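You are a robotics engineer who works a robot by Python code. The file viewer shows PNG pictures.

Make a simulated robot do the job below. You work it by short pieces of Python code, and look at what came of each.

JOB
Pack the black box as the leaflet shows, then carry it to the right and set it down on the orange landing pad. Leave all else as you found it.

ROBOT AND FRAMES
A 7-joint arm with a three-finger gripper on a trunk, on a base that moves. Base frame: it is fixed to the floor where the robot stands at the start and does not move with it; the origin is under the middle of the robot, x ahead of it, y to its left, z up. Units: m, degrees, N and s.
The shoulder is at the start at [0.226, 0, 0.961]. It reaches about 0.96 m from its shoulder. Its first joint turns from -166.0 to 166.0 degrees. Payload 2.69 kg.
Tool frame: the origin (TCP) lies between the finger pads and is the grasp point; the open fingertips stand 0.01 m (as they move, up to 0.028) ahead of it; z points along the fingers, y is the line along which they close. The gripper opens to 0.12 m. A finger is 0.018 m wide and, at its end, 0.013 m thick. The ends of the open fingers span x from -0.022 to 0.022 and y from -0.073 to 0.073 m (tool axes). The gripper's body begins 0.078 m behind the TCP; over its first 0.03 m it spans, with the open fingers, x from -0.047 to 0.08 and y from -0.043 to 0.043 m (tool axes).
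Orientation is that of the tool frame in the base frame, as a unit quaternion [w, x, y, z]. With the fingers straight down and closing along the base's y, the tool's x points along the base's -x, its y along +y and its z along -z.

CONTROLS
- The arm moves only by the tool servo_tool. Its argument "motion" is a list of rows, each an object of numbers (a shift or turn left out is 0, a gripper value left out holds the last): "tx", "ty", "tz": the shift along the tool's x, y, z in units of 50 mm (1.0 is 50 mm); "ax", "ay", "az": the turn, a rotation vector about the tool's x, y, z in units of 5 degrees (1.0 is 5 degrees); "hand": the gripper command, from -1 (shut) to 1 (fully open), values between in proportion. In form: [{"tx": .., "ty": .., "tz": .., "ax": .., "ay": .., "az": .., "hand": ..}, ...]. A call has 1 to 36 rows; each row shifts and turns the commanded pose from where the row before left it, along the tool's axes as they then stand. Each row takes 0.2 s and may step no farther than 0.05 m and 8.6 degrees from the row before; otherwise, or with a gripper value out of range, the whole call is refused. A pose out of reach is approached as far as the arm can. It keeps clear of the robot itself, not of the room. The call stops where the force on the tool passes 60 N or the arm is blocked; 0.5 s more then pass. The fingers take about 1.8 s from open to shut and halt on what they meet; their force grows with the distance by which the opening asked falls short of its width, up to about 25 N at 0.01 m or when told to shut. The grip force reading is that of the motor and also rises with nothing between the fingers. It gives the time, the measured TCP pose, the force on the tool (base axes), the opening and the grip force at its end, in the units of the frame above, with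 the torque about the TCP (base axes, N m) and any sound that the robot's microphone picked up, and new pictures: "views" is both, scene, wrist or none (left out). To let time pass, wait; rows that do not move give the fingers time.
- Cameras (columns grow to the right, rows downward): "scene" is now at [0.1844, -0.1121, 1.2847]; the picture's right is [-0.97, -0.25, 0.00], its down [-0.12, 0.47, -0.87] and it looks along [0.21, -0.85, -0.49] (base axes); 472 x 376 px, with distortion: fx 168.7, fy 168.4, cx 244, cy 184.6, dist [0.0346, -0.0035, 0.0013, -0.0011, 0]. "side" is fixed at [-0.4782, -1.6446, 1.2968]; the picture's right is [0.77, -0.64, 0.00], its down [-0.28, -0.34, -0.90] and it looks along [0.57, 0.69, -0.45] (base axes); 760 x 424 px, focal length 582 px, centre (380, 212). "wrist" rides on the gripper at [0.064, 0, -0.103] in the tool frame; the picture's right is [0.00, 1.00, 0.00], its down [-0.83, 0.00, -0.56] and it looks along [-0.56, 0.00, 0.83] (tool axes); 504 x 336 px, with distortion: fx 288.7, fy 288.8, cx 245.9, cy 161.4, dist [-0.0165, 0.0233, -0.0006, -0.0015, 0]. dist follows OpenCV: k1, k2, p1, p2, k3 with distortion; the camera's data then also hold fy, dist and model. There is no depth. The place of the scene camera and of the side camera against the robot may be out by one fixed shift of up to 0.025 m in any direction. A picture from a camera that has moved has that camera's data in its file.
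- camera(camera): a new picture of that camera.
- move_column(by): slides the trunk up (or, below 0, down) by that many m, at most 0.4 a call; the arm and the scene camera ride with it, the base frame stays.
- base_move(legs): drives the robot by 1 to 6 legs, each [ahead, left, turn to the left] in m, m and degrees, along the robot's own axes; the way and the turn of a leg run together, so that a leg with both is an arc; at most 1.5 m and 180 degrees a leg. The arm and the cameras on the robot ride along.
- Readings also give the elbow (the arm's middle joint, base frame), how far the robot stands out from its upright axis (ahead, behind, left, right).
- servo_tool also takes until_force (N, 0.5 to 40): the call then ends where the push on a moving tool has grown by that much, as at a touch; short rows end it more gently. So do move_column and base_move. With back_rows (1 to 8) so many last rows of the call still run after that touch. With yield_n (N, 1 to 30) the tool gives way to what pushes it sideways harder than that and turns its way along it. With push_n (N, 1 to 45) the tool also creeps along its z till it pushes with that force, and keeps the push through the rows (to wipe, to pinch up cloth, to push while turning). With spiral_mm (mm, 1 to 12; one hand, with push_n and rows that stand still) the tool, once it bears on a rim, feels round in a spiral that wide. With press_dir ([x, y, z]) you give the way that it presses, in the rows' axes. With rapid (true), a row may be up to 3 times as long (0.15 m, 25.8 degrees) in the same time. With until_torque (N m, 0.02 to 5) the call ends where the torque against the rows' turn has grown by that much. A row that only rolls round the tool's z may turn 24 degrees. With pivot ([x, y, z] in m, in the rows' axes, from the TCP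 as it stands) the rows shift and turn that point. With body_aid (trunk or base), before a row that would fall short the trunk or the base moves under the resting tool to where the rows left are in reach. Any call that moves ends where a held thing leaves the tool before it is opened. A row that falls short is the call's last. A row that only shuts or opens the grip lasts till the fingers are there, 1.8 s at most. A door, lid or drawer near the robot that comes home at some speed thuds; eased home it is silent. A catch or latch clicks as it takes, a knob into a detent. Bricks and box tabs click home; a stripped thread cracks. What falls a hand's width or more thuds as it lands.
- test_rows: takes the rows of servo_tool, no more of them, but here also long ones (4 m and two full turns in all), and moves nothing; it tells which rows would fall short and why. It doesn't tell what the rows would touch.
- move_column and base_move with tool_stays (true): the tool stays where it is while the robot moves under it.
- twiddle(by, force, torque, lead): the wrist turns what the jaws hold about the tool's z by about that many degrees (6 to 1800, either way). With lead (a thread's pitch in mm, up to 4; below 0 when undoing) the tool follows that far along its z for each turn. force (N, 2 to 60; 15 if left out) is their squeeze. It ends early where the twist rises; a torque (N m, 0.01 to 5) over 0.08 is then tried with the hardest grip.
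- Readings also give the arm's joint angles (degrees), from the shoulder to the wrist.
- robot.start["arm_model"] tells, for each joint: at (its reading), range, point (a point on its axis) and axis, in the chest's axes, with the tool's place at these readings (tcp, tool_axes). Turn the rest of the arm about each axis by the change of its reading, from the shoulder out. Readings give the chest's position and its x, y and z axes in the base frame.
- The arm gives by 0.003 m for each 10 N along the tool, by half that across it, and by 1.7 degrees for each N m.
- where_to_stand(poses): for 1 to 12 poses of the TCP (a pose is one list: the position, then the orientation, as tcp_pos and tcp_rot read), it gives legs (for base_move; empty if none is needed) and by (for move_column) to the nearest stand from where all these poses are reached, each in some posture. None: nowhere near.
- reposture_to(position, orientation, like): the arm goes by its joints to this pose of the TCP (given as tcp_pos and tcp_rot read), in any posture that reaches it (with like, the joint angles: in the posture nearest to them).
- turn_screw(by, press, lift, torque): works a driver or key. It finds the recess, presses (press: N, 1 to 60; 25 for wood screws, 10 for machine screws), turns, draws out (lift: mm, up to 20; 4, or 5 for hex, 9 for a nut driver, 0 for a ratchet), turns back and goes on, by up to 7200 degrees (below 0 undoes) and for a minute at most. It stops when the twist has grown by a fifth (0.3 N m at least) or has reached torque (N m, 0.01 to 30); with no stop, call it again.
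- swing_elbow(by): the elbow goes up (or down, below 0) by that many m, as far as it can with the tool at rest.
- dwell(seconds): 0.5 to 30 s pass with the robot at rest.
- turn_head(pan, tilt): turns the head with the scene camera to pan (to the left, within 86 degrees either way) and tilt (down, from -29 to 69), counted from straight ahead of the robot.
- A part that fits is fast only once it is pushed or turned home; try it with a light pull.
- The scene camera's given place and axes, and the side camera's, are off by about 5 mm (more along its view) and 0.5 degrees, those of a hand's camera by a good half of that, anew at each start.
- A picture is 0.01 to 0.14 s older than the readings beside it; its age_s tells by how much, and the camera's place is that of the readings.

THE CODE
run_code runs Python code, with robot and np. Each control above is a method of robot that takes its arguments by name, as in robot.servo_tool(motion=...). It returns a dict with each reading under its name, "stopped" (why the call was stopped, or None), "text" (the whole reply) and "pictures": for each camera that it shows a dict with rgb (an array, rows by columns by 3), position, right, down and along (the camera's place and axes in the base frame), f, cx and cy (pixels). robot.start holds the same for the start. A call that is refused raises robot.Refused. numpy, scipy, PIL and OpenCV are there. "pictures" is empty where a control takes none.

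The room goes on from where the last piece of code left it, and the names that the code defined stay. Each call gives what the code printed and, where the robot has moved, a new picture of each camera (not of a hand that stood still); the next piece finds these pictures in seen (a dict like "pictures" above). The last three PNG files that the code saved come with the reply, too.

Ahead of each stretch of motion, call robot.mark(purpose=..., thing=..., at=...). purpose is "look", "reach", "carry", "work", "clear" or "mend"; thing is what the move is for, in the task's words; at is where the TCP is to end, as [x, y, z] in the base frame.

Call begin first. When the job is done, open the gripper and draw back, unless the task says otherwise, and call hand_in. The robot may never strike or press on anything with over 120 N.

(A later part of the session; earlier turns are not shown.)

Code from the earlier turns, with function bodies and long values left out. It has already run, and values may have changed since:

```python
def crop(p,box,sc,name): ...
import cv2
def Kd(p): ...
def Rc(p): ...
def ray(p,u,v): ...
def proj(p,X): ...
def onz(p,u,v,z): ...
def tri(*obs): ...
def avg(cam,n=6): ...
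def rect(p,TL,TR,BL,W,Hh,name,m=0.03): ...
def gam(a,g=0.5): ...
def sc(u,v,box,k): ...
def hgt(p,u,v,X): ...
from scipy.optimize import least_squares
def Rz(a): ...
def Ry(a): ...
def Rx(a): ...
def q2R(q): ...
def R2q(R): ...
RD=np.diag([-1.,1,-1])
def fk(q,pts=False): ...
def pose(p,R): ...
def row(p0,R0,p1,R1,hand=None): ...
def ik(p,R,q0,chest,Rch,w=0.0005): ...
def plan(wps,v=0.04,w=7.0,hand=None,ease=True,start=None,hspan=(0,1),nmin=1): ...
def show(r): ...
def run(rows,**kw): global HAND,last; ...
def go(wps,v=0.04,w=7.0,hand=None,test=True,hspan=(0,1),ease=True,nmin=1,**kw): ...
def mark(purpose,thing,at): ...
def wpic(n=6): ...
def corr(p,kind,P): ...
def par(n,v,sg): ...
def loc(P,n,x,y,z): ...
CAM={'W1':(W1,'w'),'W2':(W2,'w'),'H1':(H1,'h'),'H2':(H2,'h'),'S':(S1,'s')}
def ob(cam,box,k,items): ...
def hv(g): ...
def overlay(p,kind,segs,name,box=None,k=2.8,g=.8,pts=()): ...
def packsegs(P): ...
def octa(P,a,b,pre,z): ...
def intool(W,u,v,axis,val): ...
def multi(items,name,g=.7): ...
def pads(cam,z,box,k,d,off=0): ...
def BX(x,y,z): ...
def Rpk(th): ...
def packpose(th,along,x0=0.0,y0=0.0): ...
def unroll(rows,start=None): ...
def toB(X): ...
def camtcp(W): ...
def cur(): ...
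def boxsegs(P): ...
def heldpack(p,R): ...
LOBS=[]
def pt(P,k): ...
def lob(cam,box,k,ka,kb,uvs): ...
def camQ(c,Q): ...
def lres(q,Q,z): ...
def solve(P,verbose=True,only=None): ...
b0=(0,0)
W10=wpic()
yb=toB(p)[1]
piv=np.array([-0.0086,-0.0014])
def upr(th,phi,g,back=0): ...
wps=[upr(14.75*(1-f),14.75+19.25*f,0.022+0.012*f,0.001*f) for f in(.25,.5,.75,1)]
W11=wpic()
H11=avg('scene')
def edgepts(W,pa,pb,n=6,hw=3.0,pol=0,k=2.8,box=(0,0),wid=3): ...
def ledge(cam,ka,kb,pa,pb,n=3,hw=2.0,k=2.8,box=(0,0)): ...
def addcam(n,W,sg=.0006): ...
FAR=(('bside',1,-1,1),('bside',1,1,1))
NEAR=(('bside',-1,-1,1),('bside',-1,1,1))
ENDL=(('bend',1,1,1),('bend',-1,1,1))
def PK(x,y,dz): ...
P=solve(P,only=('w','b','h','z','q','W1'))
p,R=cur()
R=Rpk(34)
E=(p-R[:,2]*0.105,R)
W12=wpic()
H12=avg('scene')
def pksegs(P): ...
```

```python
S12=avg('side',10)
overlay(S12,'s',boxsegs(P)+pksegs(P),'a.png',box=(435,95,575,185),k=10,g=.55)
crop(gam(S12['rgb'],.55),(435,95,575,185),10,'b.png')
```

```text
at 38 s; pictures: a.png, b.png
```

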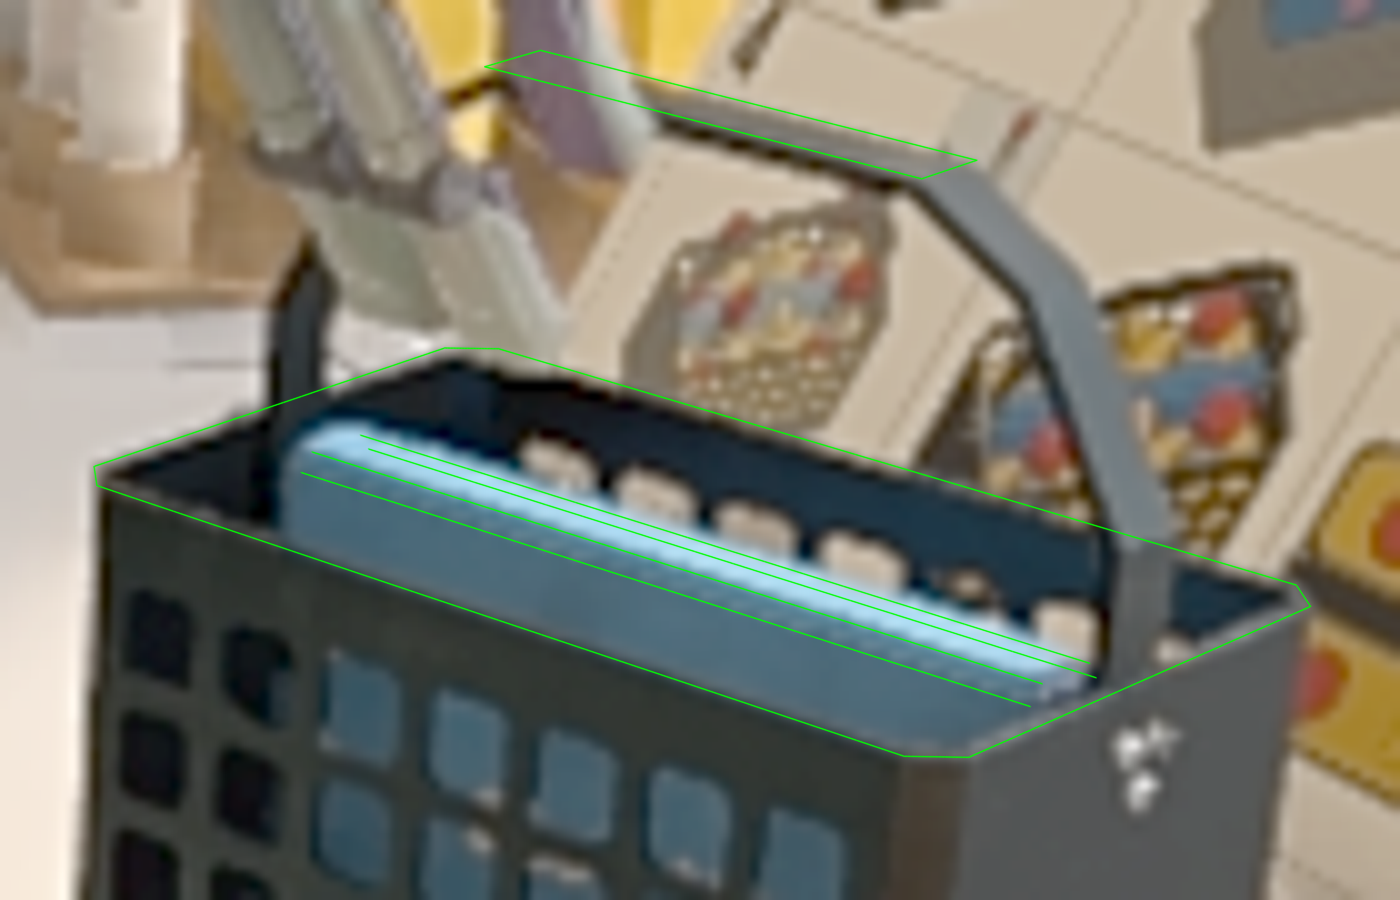

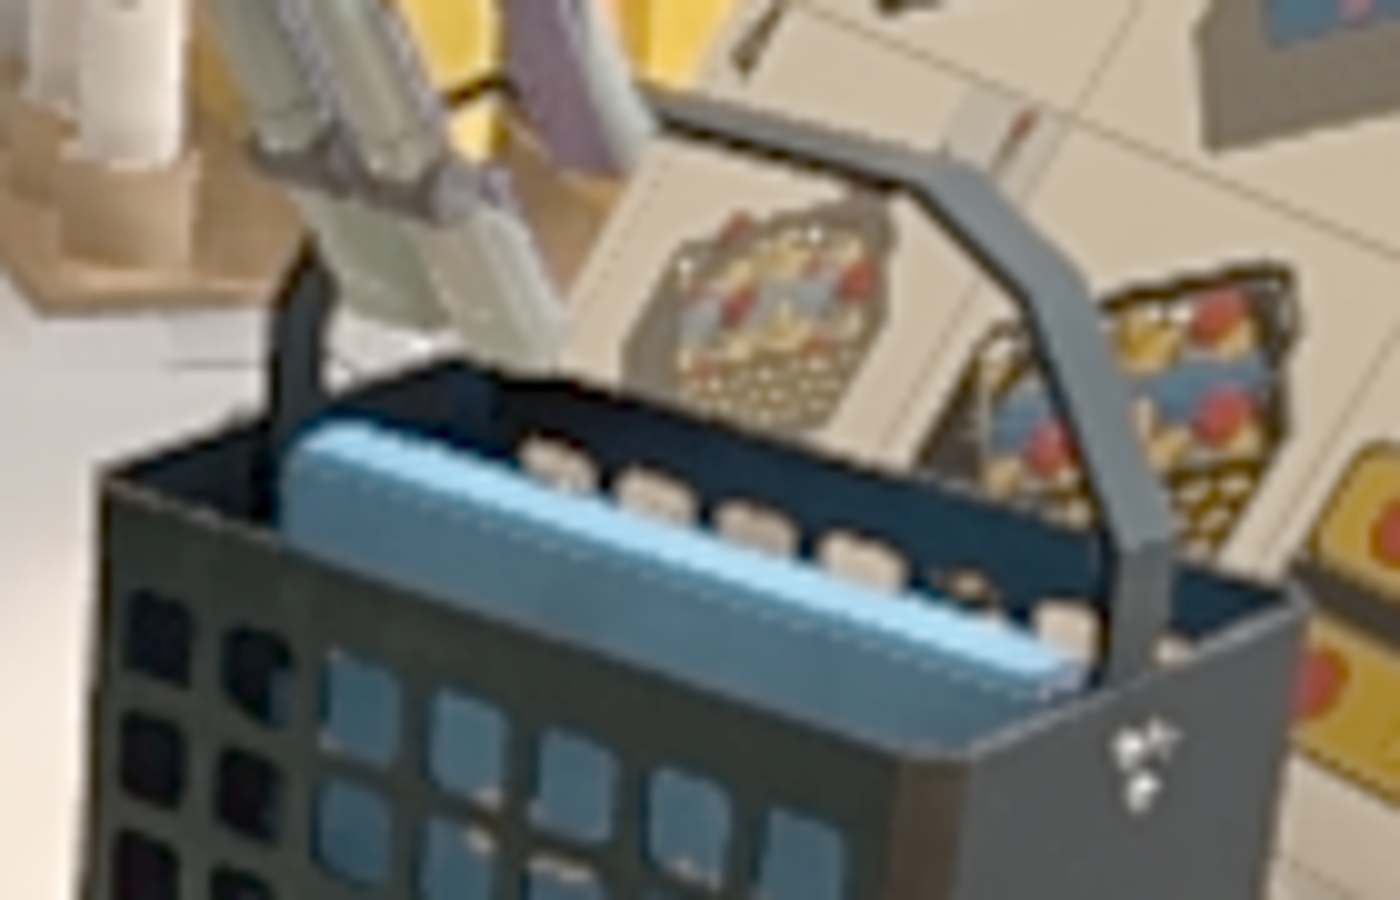

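```python
print({k:round(P[k],4) for k in P if k[0] in 'yvt' or k=='zt'})
T1=pt(P,('tab','y1',0,0));R1=Rz(P['y1a'])@RD
mark('reach','first yellow tube carrier',T1-[0,0,.002])
go([([0.365,-0.84,1.015],Rz(-3)@Ry(-22)@Rz(78)@RD),([0.60,-0.59,1.01],Rz(25)@RD),(T1+[0,0,0.055],R1)],v=0.04,w=7.5,hand=hv(0.045))
W13=wpic()
def tabsegs(P,n):
    c=[pt(P,('tab',n,a,b)) for a,b in((1,1),(1,-1),(-1,-1),(-1,1))];return [(c[i],c[(i+1)%4]) for i in range(4)]
def circ(c,r): return [np.array(c)+r*np.array([np.cos(a),np.sin(a),0]) for a in np.linspace(0,2*np.pi,49)]
def blksegs(P,n): return octa(P,'yside','yend',(n,),1)+tabsegs(P,n)+[circ(pt(P,('hole',n,j)),P['yr']) for j in(1,-1)]
overlay(W13,'w',blksegs(P,'y1')+blksegs(P,'y2')+octa(P,'yside','yend',('y1',),0)[2:5],'a.png')
```

```text
{'zt': np.float64(0.7594), 'tray': np.float64(-0.0012), 'v0x': np.float64(0.8443), 'v0y': np.float64(-0.3304), 'v1x': np.float64(0.8127), 'v1y': np.float64(-0.3827), 'v2x': np.float64(0.781), 'v2y': np.float64(-0.436), 'v3x': np.float64(0.7498), 'v3y': np.float64(-0.4889), 'vh': np.float64(0.1141), 'vr': np.float64(0.0175), 'y1x': np.float64(0.8722), 'y1y': np.float64(-0.4493), 'y1a': np.float64(-30.6373), 'y2x': np.float64(0.9477), 'y2y': np.float64(-0.4955), 'y2a': np.float64(-30.6018), 'yL': np.float64(0.1024), 'yW': np.float64(0.0251), 'yH': np.float64(0.085), 'yc': np.float64(0.0087), 'yh': np.float64(0.0599), 'yr': np.float64(0.015), 'tW': np.float64(0.0157), 'tT': np.float64(0.0047), 'tH': np.float64(0.1341), 'trAx': np.float64(0.7022), 'trAy': np.float64(-0.5025), 'trBx': np.float64(0.8336), 'trBy': np.float64(-0.2817), 'trCx': np.float64(0.976), 'trCy': np.float64(-0.6646)}
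t 42.8 stop None p [0.8725, -0.454, 0.9516] q [-0.002, 0.265, 0.964, 0.002] F [0.4, -0.7, -0.1] T [-0.02, -0.04, 0.01] gap 0.0427 gf 0.1 J [-69.7, 102.2, 76.4, 96.8, 76.1, 102.0, 157.5] elb [0.6368, -0.1922, 1.1019]
   joints allow a turn about the tool's z of [10.0, -180.0]
   err mm [ 2.4 -3.   4.1] deg [ 0.27  0.09 -0.08] rows 21
at 43 s; pictures: scene, wrist, side, a.png
```

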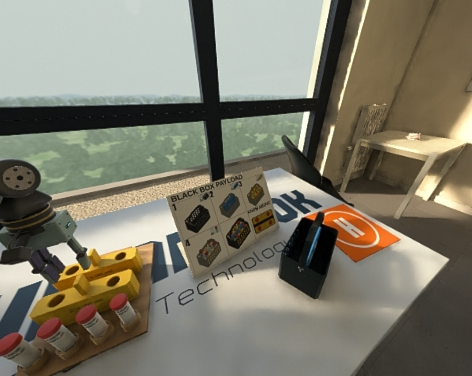

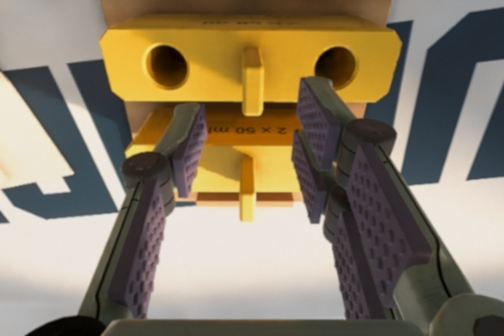

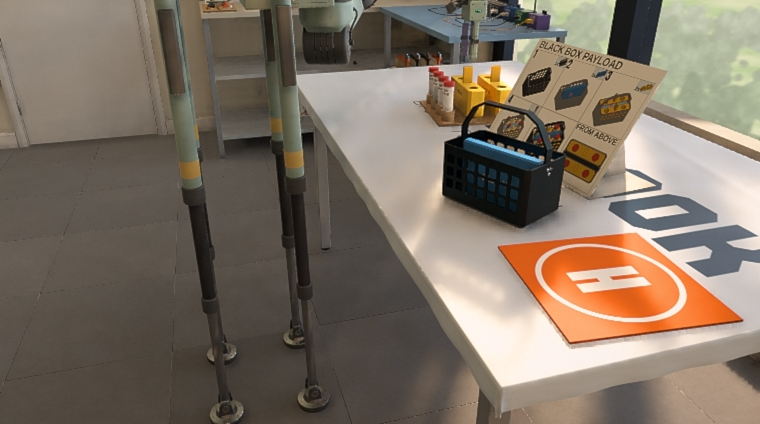

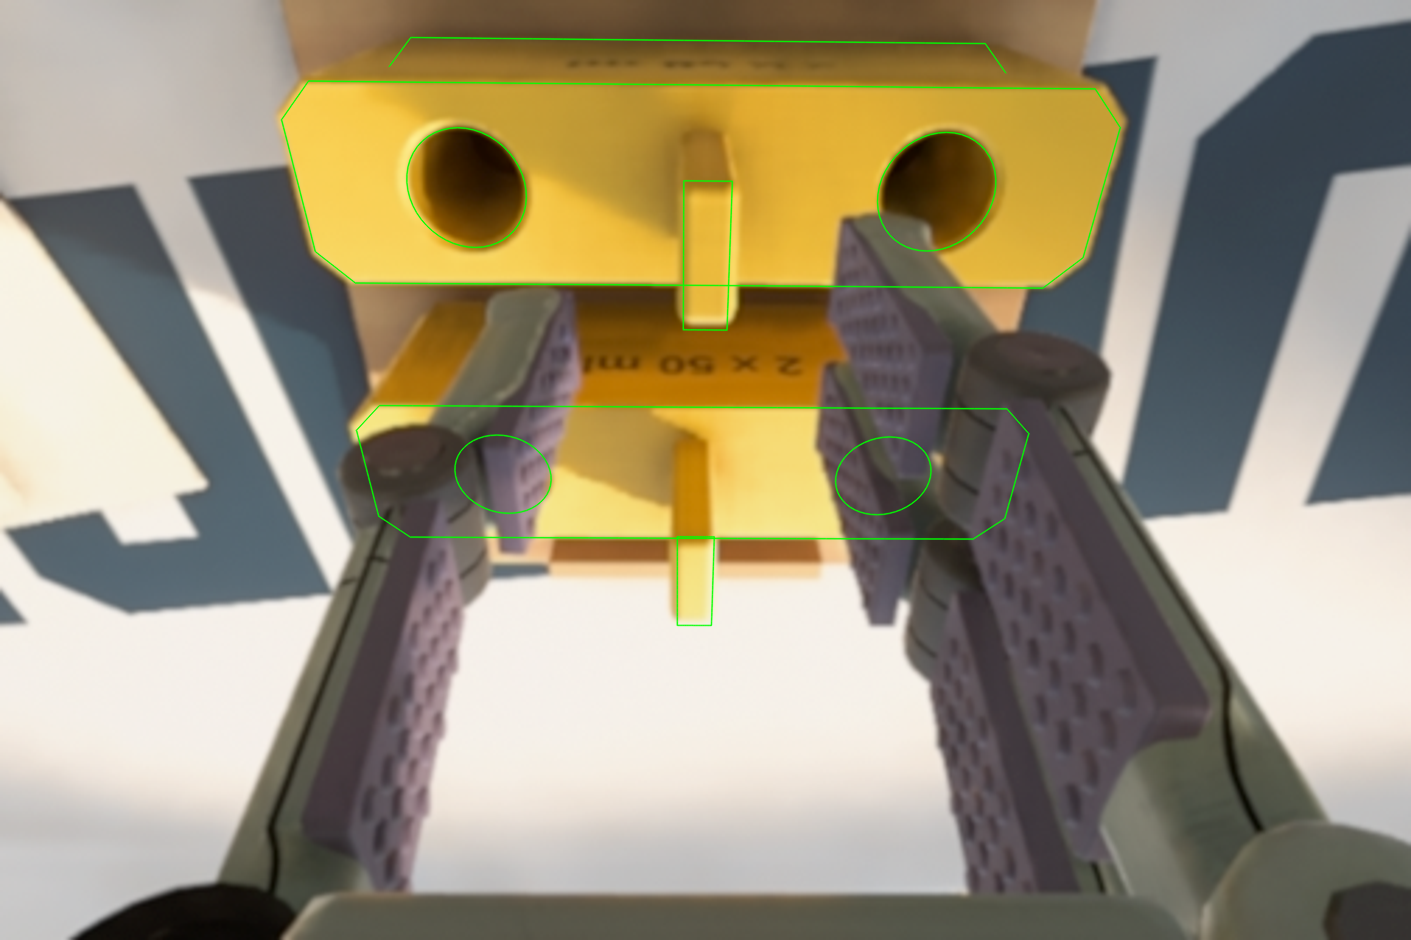

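```python
addcam('W13',W13)
def YS(n,i,z=1): return (('yside',n,i,-1,z),('yside',n,i,1,z))
def YE(n,j,z=1): return (('yend',n,-1,j,z),('yend',n,1,j,z))
ledge('W13',*YS('y1',1),(365,284),(480,285),2);ledge('W13',*YS('y1',1),(590,286),(660,286),2);ledge('W13',*YS('y1',1),(975,289),(1040,289),2)
ledge('W13',*YS('y1',-1),(330,80),(1080,87),4)
ledge('W13',*YE('y1',-1),(293,175),(312,245),2);ledge('W13',*YE('y1',1),(1124,135),(1092,248),2)
ledge('W13',*YS('y2',-1),(580,406),(810,408),2);ledge('W13',*YS('y2',1),(570,540),(660,540),2)
ob('W13',b0,2.8,[(('tab','y1',0,0),(708,257)),(('tab','y2',0,0),(694,583))])
par('tray',.004,.004);par('qt',0,.001)
P=solve(P,only=('w','b','y','t','z','q','W13'))
T1=pt(P,('tab','y1',0,0));R1=Rz(P['y1a'])@RD
off=np.array([P['W13_d'+a] for a in 'xyz']);print(T1,off)
go([(T1-off-[0,0,0.002],R1)],v=0.018,hand=hv(0.03))
W14=wpic()
overlay(W14,'w',blksegs(P,'y1')+blksegs(P,'y2')+octa(P,'yside','yend',('y1',),0)[2:5],'a.png')
```

```text
w_x=-0.0028(0.0003) w_rx=-0.0413(0.0583) w_y=0.0001(0.0004) w_ry=-0.1925(0.0498) w_z=0.0038(0.0009) w_rz=0.2327(0.0403) zt=0.7601(0.0012) tray=-0.0022(0.0013) y1x=0.8724(0.0004) y1y=-0.4491(0.0004) y1a=-30.5606(0.0786) y2x=0.9478(0.0005) y2y=-0.4954(0.0004) y2a=-30.6854(0.1487) yL=0.1029(0.0003) yW=0.0251(0.0001) yH=0.0854(0.0009) yc=0.0088(0.0002) yh=0.0600(0.0003) yr=0.0150(0.0300) tW=0.0158(0.0005) tT=0.0047(0.0002) tH=0.1340(0.0009) bx=0.4256(0.0004) by=-0.9532(0.0003) ba=2.3608(0.0775) bL=0.1072(0.0004) bW=0.0652(0.0003) bH=0.1168(0.0008) bc=0.0083(0.0003) trAx=0.7022(0.0007) trAy=-0.5025(0.0007) trBx=0.8341(0.0023) trBy=-0.2816(0.0021) trCx=0.9764(0.0010) trCy=-0.6647(0.0007) z120=0.0094(0.0007) z55=0.0272(0.0007) bt=0.0038(0.0004) bf=0.0030(0.0015) qx=-0.0022(0.0004) qa=-0.0066(0.0020) qt=0.0006(0.0011) qH=0.1168(0.0011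) qf=0.0077(0.0001) W13_dx=0.0003(0.0004) W13_dy=-0.0001(0.0005) W13_dz=-0.0006(0.0005)
W2 ('yend', 'y1', -1, -1, 0) [-1.6093 -1.337 ]
W2 ('yend', 'y2', -1, -1, 0) [ 0.6862 -1.5628]
W1 ('h', 1, -1) [1.5369 0.2845]
S ('h', -1, -1) [1.7854 0.339 ]
S ('h', 1, -1) [1.5832 0.2029]
S ('T', 'padA') [-0.639  -1.9133]
lines [ 0.1 -0.5  0.3  0.9 -0.2 -0.5  0.2 -0.4  0.4 -0.2  0.9 -0.2  0.2 -0.4
  0.2 -1.6  0.6  0.1 -0.2  0.1  0.3  0.1  0.  -0.   0.  -0.4  0.2  0.3
 -0.1 -0.   0.2 -0.   0.   0.1 -1.8  1.5 -0.3 -0.3 -0.2  0.2  0.5  0.7
 -0.1 -0.  -0.3  0.1  0.1 -0.1 -0.  -0.1 -0.1  0.3  0.2 -0.1  0.3  0.1
  0.2 -0.1 -0.3 -0.8  0.1  0.   0.1]
[ 0.8724 -0.4491  0.8919] [ 0.0003 -0.0001 -0.0006]
t 44.2 stop None p [0.8697, -0.4498, 0.8879] q [0.0, 0.265, 0.964, 0.001] F [0.0, -0.5, 0.6] T [-0.02, -0.02, -0.01] gap 0.0303 gf 0.1 J [-71.4, 97.5, 80.9, 101.4, 80.9, 97.3, 156.3] elb [0.6368, -0.1813, 1.0738]
   joints allow a turn about the tool's z of [10.0, -270.0]
   err mm [-2.1 -0.9 -1. ] deg [ 0.01 -0.18 -0.09] rows 5
at 44 s; pictures: scene, wrist, side, a.png
```

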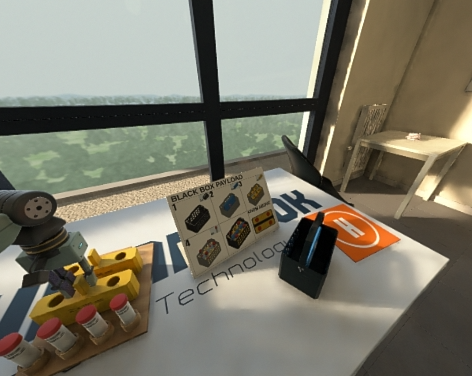

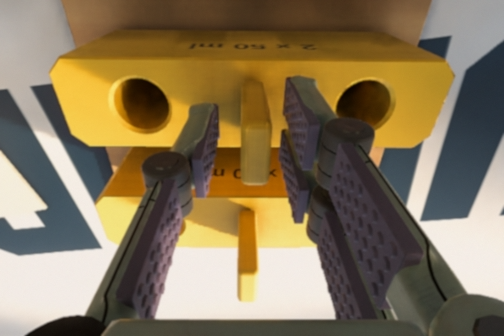

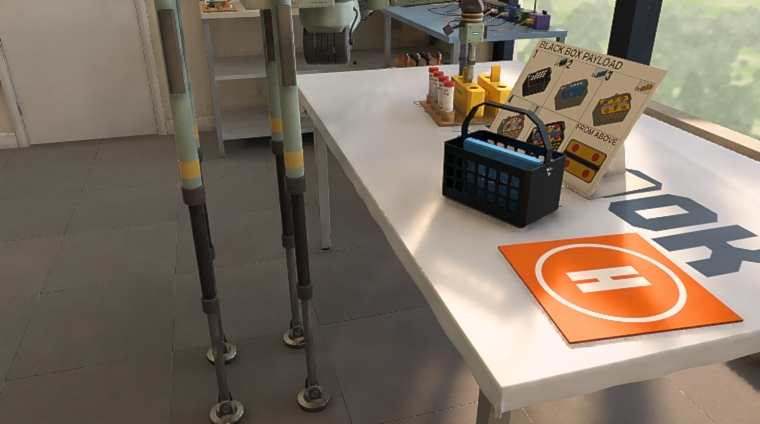

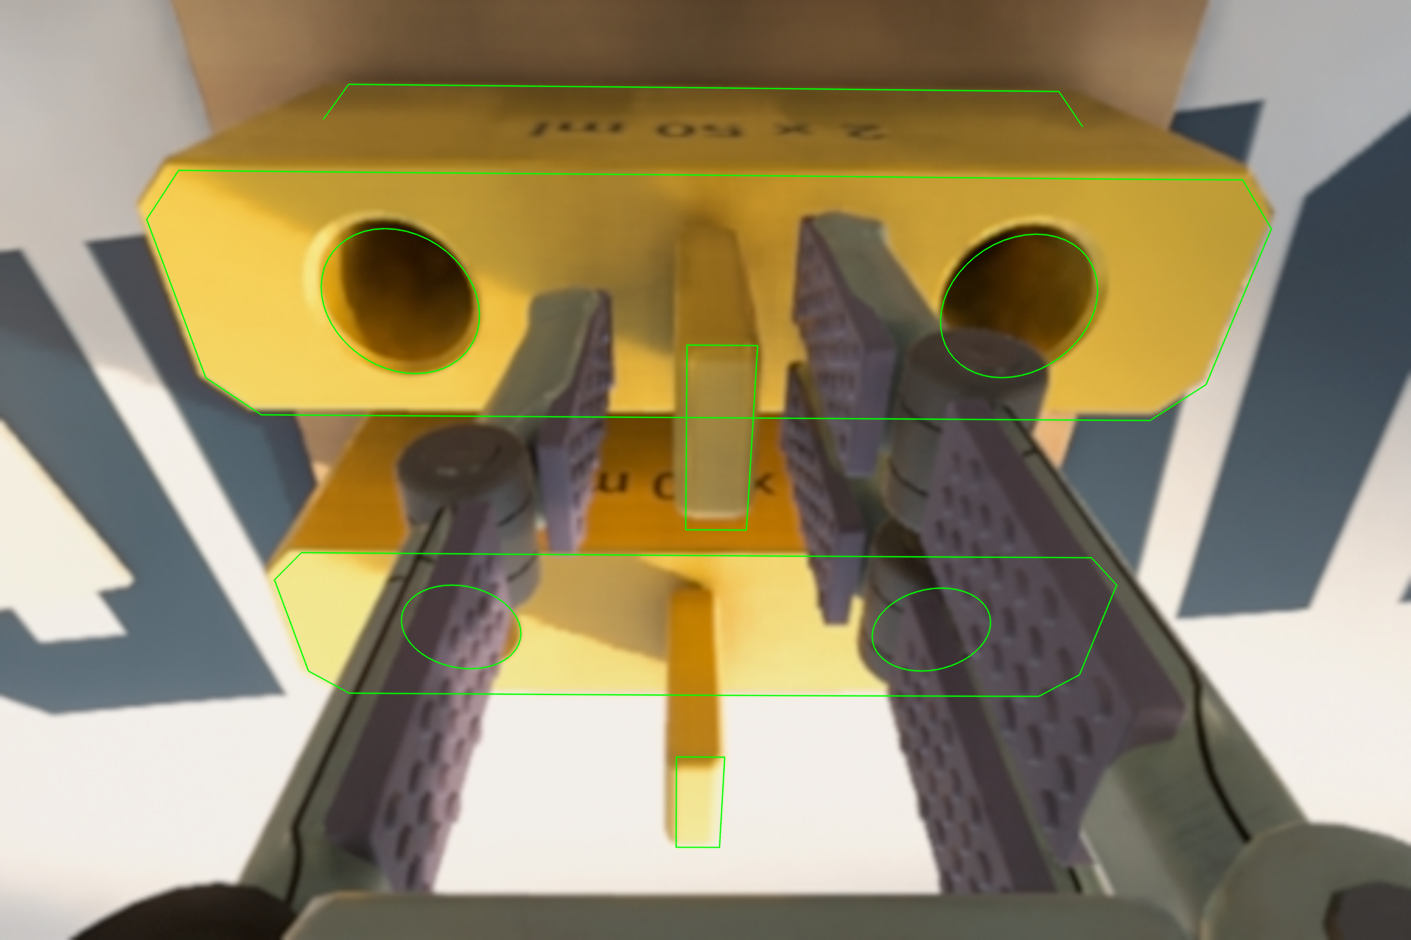

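```python
run([{'hand':-1.0}])
W15=wpic();G1=cur()
mark('carry','first yellow tube carrier',BX(-0.0375,0,0.133))
p,R=G1
Rb1=Rz(P['ba'])@RD
E=(BX(-0.040,0,0.262),Rb1)
wps=[(p+[0,0,0.09],R),(p+[-0.015,0.003,0.135],R),([0.76,-0.47,1.04],Rz(-27)@RD),([0.52,-0.62,1.04],Rz(-10)@RD),([0.375,-0.77,1.035],Rz(2)@RD),(BX(-0.05,0.06,0.268),Rb1),E]
rows=plan(wps,v=0.036)
for p_,R_ in unroll(rows): print(p_, toB(p_+R_@[-.025,-0.103,.131]))
print(robot.test_rows(motion=rows)['text'])
```

```text
t 45.2 stop None p [0.8699, -0.4495, 0.8878] q [0.001, 0.265, 0.964, 0.001] F [-0.3, 0.3, 0.5] T [0.03, 0.02, -0.03] gap 0.012 gf 24.3 J [-71.5, 97.5, 80.9, 101.4, 80.9, 97.3, 156.4] elb [0.6368, -0.1813, 1.0738]
   mean force [0.09, 0.07, -0.01]
   joints allow a turn about the tool's z of [10.0, -270.0]
[ 0.8701 -0.4498  0.9072] [0.4302 0.3847 0.0159]
[ 0.8701 -0.4498  0.9427] [0.4302 0.3847 0.0515]
[ 0.8701 -0.4498  0.9783] [0.4302 0.3847 0.0871]
[ 0.8627 -0.4477  1.0128] [0.4229 0.3871 0.1216]
[ 0.8352 -0.4496  1.0317] [0.397  0.3858 0.1405]
[ 0.8011 -0.4578  1.0374] [0.3646 0.3783 0.1463]
[ 0.7671 -0.4677  1.0399] [0.332  0.3692 0.1488]
[ 0.7337 -0.4799  1.04  ] [0.3017 0.3574 0.1489]
[ 0.7014 -0.4949  1.04  ] [0.2728 0.3429 0.1489]
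[ 0.6702 -0.5119  1.04  ] [0.2448 0.3264 0.1489]
[ 0.64   -0.5306  1.04  ] [0.2176 0.3084 0.1489]
[ 0.6106 -0.5506  1.04  ] [0.1912 0.2892 0.1489]
[ 0.5818 -0.5715  1.04  ] [0.1655 0.2692 0.1489]
[ 0.5536 -0.5932  1.04  ] [0.1403 0.2485 0.1489]
[ 0.5258 -0.6153  1.04  ] [0.1156 0.2275 0.1489]
[ 0.4976 -0.6371  1.0399] [0.0903 0.2071 0.1488]
[ 0.4688 -0.6579  1.0394] [0.064  0.1877 0.1483]
[ 0.4403 -0.6792  1.0388] [0.038  0.1679 0.1477]
[ 0.4134 -0.7023  1.0379] [0.0135 0.1463 0.1468]
[ 0.39   -0.7291  1.0367] [-0.0072  0.1212  0.1456]
[ 0.3759 -0.7614  1.0354] [-0.0185  0.0904  0.1443]
[ 0.3743 -0.7968  1.0338] [-0.0203  0.0553  0.1427]
[ 0.3736 -0.8324  1.0321] [-0.0222  0.0199  0.141 ]
[ 0.3733 -0.8679  1.03  ] [-0.0239 -0.0156  0.1389]
[ 0.3735 -0.9033  1.0275] [-0.025  -0.051   0.1364]
[ 0.3807 -0.9379  1.024 ] [-0.0192 -0.0858  0.1329]
[ 0.3856 -0.9549  1.0221] [-0.015 -0.103  0.131]
every row is in reach
at 45 s; pictures: scene, wrist, side
```

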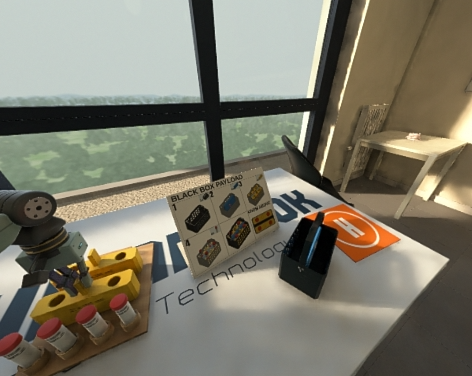

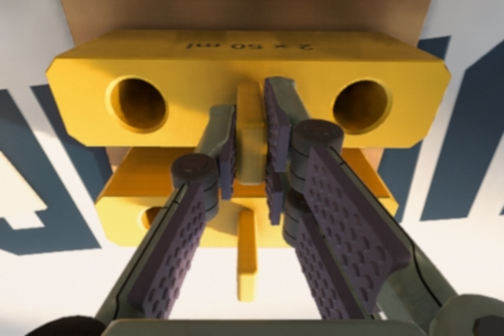

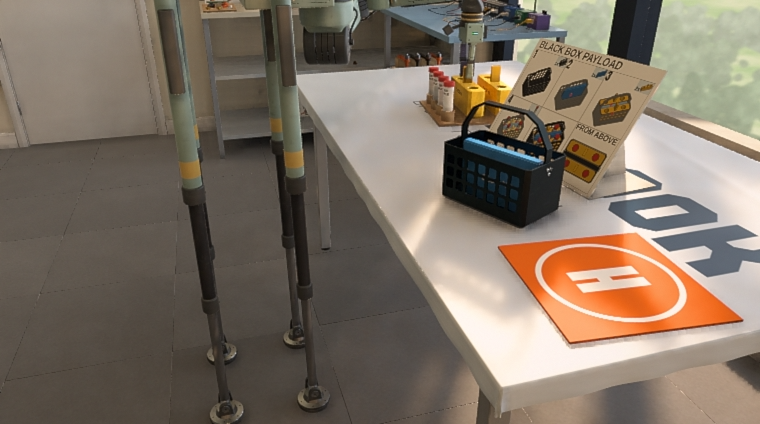

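```python
E=(BX(-0.044,0,0.264),Rb1)
wps=[(p+[0,0,0.09],R),(p+[-0.015,0.003,0.135],R),([0.76,-0.47,1.04],Rz(-27)@RD),([0.51,-0.61,1.04],Rz(-10)@RD),([0.36,-0.76,1.035],Rz(2)@RD),(BX(-0.056,0.06,0.269),Rb1),E]
go(wps,v=0.036)
W16=wpic();H16=avg('scene');S16=avg('side')
def heldblk(p,R,zs=(0.047,0.131),off=(0,0)):
    o=[];W_,L_,c_=P['yW'],P['yL'],P['yc']
    for z in zs:
        c=[p+R@np.array([x+off[0],y+off[1],z]) for x,y in((W_,L_-c_),(W_-c_,L_),(-W_+c_,L_),(-W_,L_-c_),(-W_,-L_+c_),(-W_+c_,-L_),(W_-c_,-L_),(W_,-L_+c_))];o+=[(c[i],c[(i+1)%8]) for i in range(8)]
    return o
overlay(W16,'w',boxsegs(P)+pksegs(P)[:2],'a.png',g=.55)
overlay(S16,'s',heldblk(W16['tcp'],W16['R']),'b.png',box=(430,50,580,200),k=7,g=.55)
print(toB(W16['tcp']),Rz(P['ba']).T@W16['R'])
```

```text
t 51.3 stop None p [0.3799, -0.9566, 1.0239] q [0.0, -0.022, 1.0, -0.002] F [-1.0, 0.0, -1.9] T [-0.01, 0.02, -0.02] gap 0.012 gf 25.2 J [19.3, 114.0, 79.8, 84.2, 66.8, 101.4, 46.3] elb [0.5855, -0.6686, 1.1741]
   joints allow a turn about the tool's z of [130.0, -220.0]
   err mm [-1.   1.  -0.3] deg [-0.12  0.1   0.07] rows 28
[-0.0449  0.001   0.2637] [[-1.     -0.0013 -0.0019]
 [-0.0013  1.     -0.002 ]
 [ 0.0019 -0.002  -1.    ]]
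at 51 s; pictures: scene, wrist, side, a.png, b.png
```

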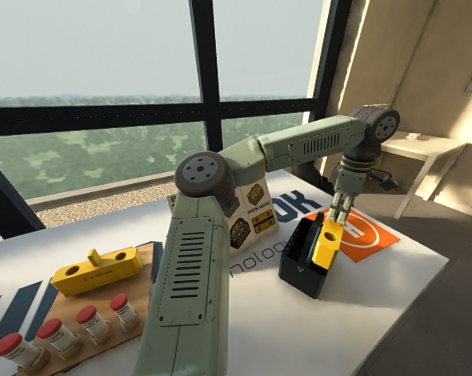

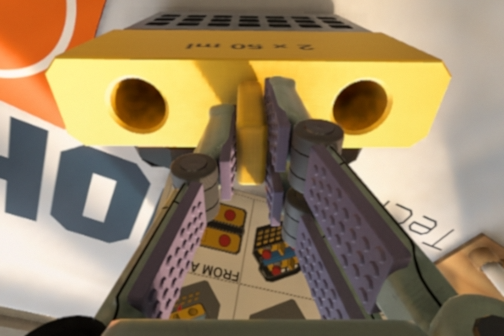

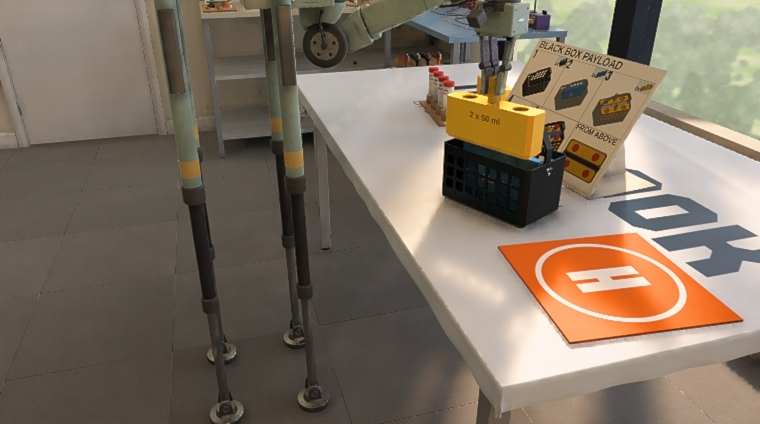

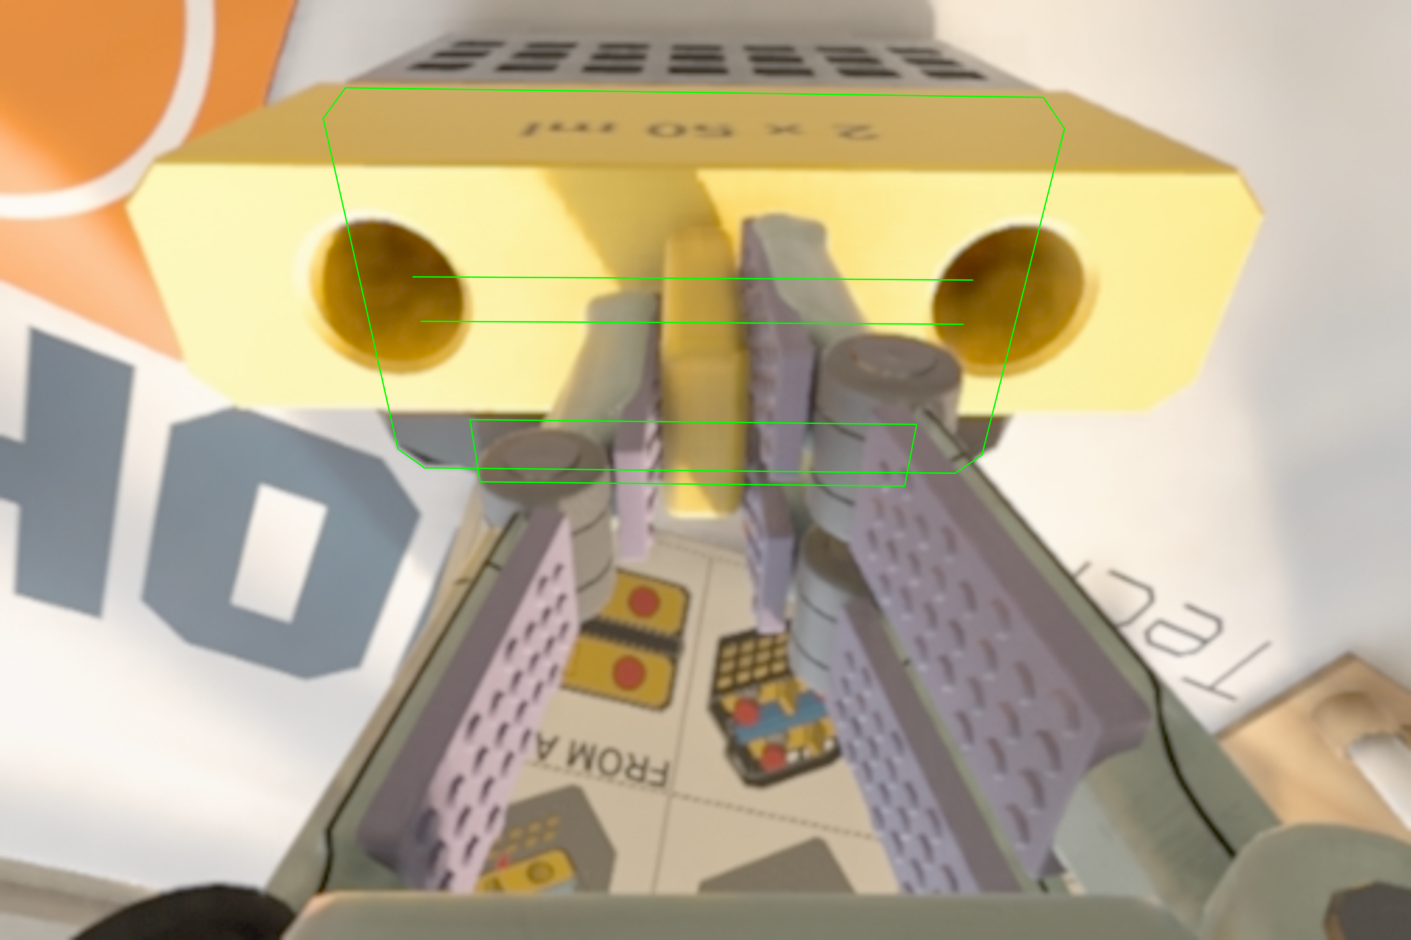

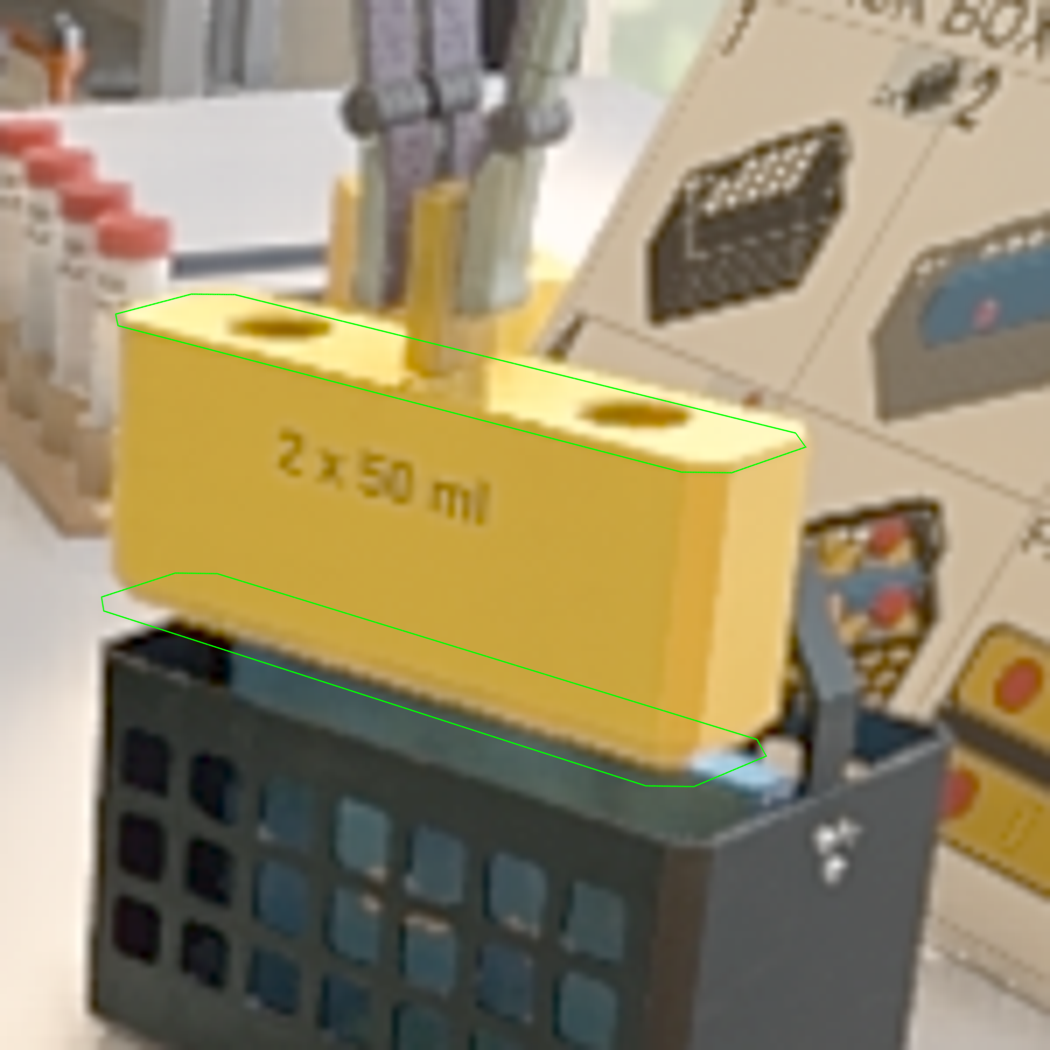

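```python
def fitlines(W,lines,mk,x0,sg,pts=()):
    "lines: (A,B,[uv..]) in an object frame; mk(x)->(origin,R)"
    c=corr(W,'w',P);x0=np.array(x0,float);sg=np.array(sg,float)
    L=[(np.array(A),np.array(B),ray(c,*uv)[1]) for A,B,uvs in lines for uv in uvs]
    def f(z):
        o,R=mk(x0+z*sg);res=[]
        for A,B,r in L:
            n=np.cross(o+R@A-c['position'],o+R@B-c['position']);res.append(n@r/np.linalg.norm(n)*c['f']/0.3)
        for A,uv in pts: res+=list((proj(c,o+R@np.array(A))[0]-uv)/0.4)
        return np.r_[res,z]
    o=least_squares(f,np.zeros(len(x0)),loss='soft_l1',f_scale=2)
    print('  res px',(o.fun[:-len(x0)]*.3).round(1),'sd',np.sqrt(np.diag(np.linalg.inv(o.jac.T@o.jac)))*sg)
    return x0+o.x*sg
def ep(W,a,b,n=3,hw=2.0): return edgepts(W,a,b,n,hw)
def blk_in_hand(W,near,far,left,right):
    W_,L_=P['yW'],P['yL']
    lines=[([W_,-.1,0],[W_,.1,0],ep(W,*near,5)),([-W_,-.1,0],[-W_,.1,0],sum([ep(W,*f_,2) for f_ in far],[])),([.02,-L_,0],[-.02,-L_,0],ep(W,*left)),([.02,L_,0],[-.02,L_,0],ep(W,*right))]
    return fitlines(W,lines,lambda x:(W['tcp']+W['R']@x[:3],W['R']@Rz(x[3])),[0,0,.046,0],[.005,.005,.003,2])
h1=blk_in_hand(W16,((180,162),(1220,171)),[((250,409),(530,411)),((965,414),(1140,413))],((133,220),(182,355)),((1258,228),(1203,365)))
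print('block in hand',h1)
bW,bL,bc,bH=P['bW'],P['bL'],P['bc'],P['bH']
def boxfit(W,lines,pts=(),sg=(.003,.003,.001,.5)):
    return fitlines(W,lines,lambda x:(BX(*x[:3]),Rz(P['ba']+x[3])),[0,0,0,0],sg,pts)
multi([(W16,(105,0,400,50),4.7)],'a.png',g=.9)
overlay(W16,'w',boxsegs(P)+octa(P,'bside','bend',(),0)+[(pt(P,('bside',-1,j,0)),pt(P,('bside',-1,j,1))) for j in(1,-1)],'b.png',box=(105,0,400,50),k=4.7,g=.9)
b1=boxfit(W16,[([-bW,-bL+bc,0],[-bW,-bL+bc,.1],ep(W16,(360,73),(440,38))),([-bW,bL-bc,0],[-bW,bL-bc,.1],ep(W16,(1028,84),(950,45))),([-bW,-.1,0],[-bW,.1,0],ep(W16,(470,33),(920,39),5))])
print('box seen at',b1)
```

```text
res px [-0.4 -0.2  0.2  0.4  0.4  0.8 -0.2 -0.1 -1.6  0.2 -0.1  0.  -0.2 -0.1
  0.2] sd [0.0001 0.0001 0.0001 0.0814]
block in hand [-0.0005 -0.0008  0.0459 -0.2179]
  res px [ 0.3  0.3  0.4 -0.4 -0.4 -0.3  0.5  0.5  0.5  0.5  0.5] sd [0.0002 0.0008 0.0027 0.2203]
box seen at [-0.0011  0.0001  0.0087  0.069 ]
at 51 s; pictures: a.png, b.png
```

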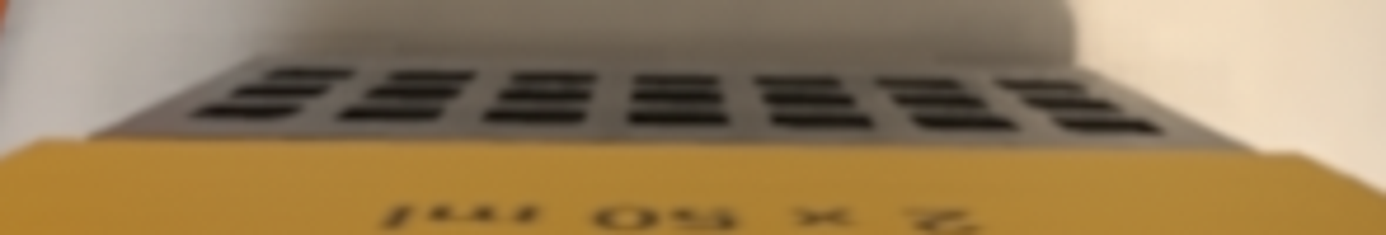

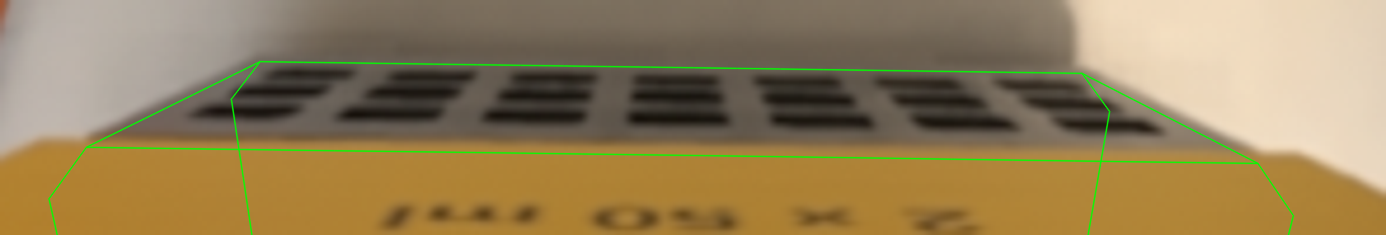

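```python
def rel(d,dyaw=0,**kw):
    p,R=cur();return go([(p+Rz(P['ba'])@np.array(d,float),Rz(dyaw)@R)],**kw)
rel([0.006,0,-0.014],dyaw=-0.1,v=0.006)
W17=wpic();S17=avg('side')
crop(gam(W17['rgb'],.8),(105,0,400,50),4.7,'a.png')
overlay(W17,'w',boxsegs(P)+octa(P,'bside','bend',(),0)+[(pt(P,('bside',-1,j,0)),pt(P,('bside',-1,j,1))) for j in(1,-1)],'b.png',box=(105,0,400,50),k=4.7,g=.8)
crop(gam(S17['rgb'],.55),(435,80,575,185),9,'c.png')
print(toB(W17['tcp']),Rz(P['ba']).T@W17['R'])
```

```text
t 52.3 stop None p [0.3886, -0.9569, 1.0097] q [-0.001, -0.021, 1.0, -0.003] F [-0.5, -0.6, -1.3] T [0.03, 0.01, 0.02] gap 0.012 gf 24.9 J [18.1, 112.9, 80.4, 85.8, 67.7, 100.2, 46.5] elb [0.5976, -0.6685, 1.166]
   joints allow a turn about the tool's z of [130.0, -220.0]
   err mm [ 0.6 -0.5 -0.7] deg [-0.17  0.03  0.07] rows 4
[-0.0383  0.0005  0.2489] [[-1.     -0.0007 -0.0026]
 [-0.0007  1.     -0.0049]
 [ 0.0026 -0.0049 -1.    ]]
at 52 s; pictures: scene, wrist, side, a.png, b.png, c.png
```

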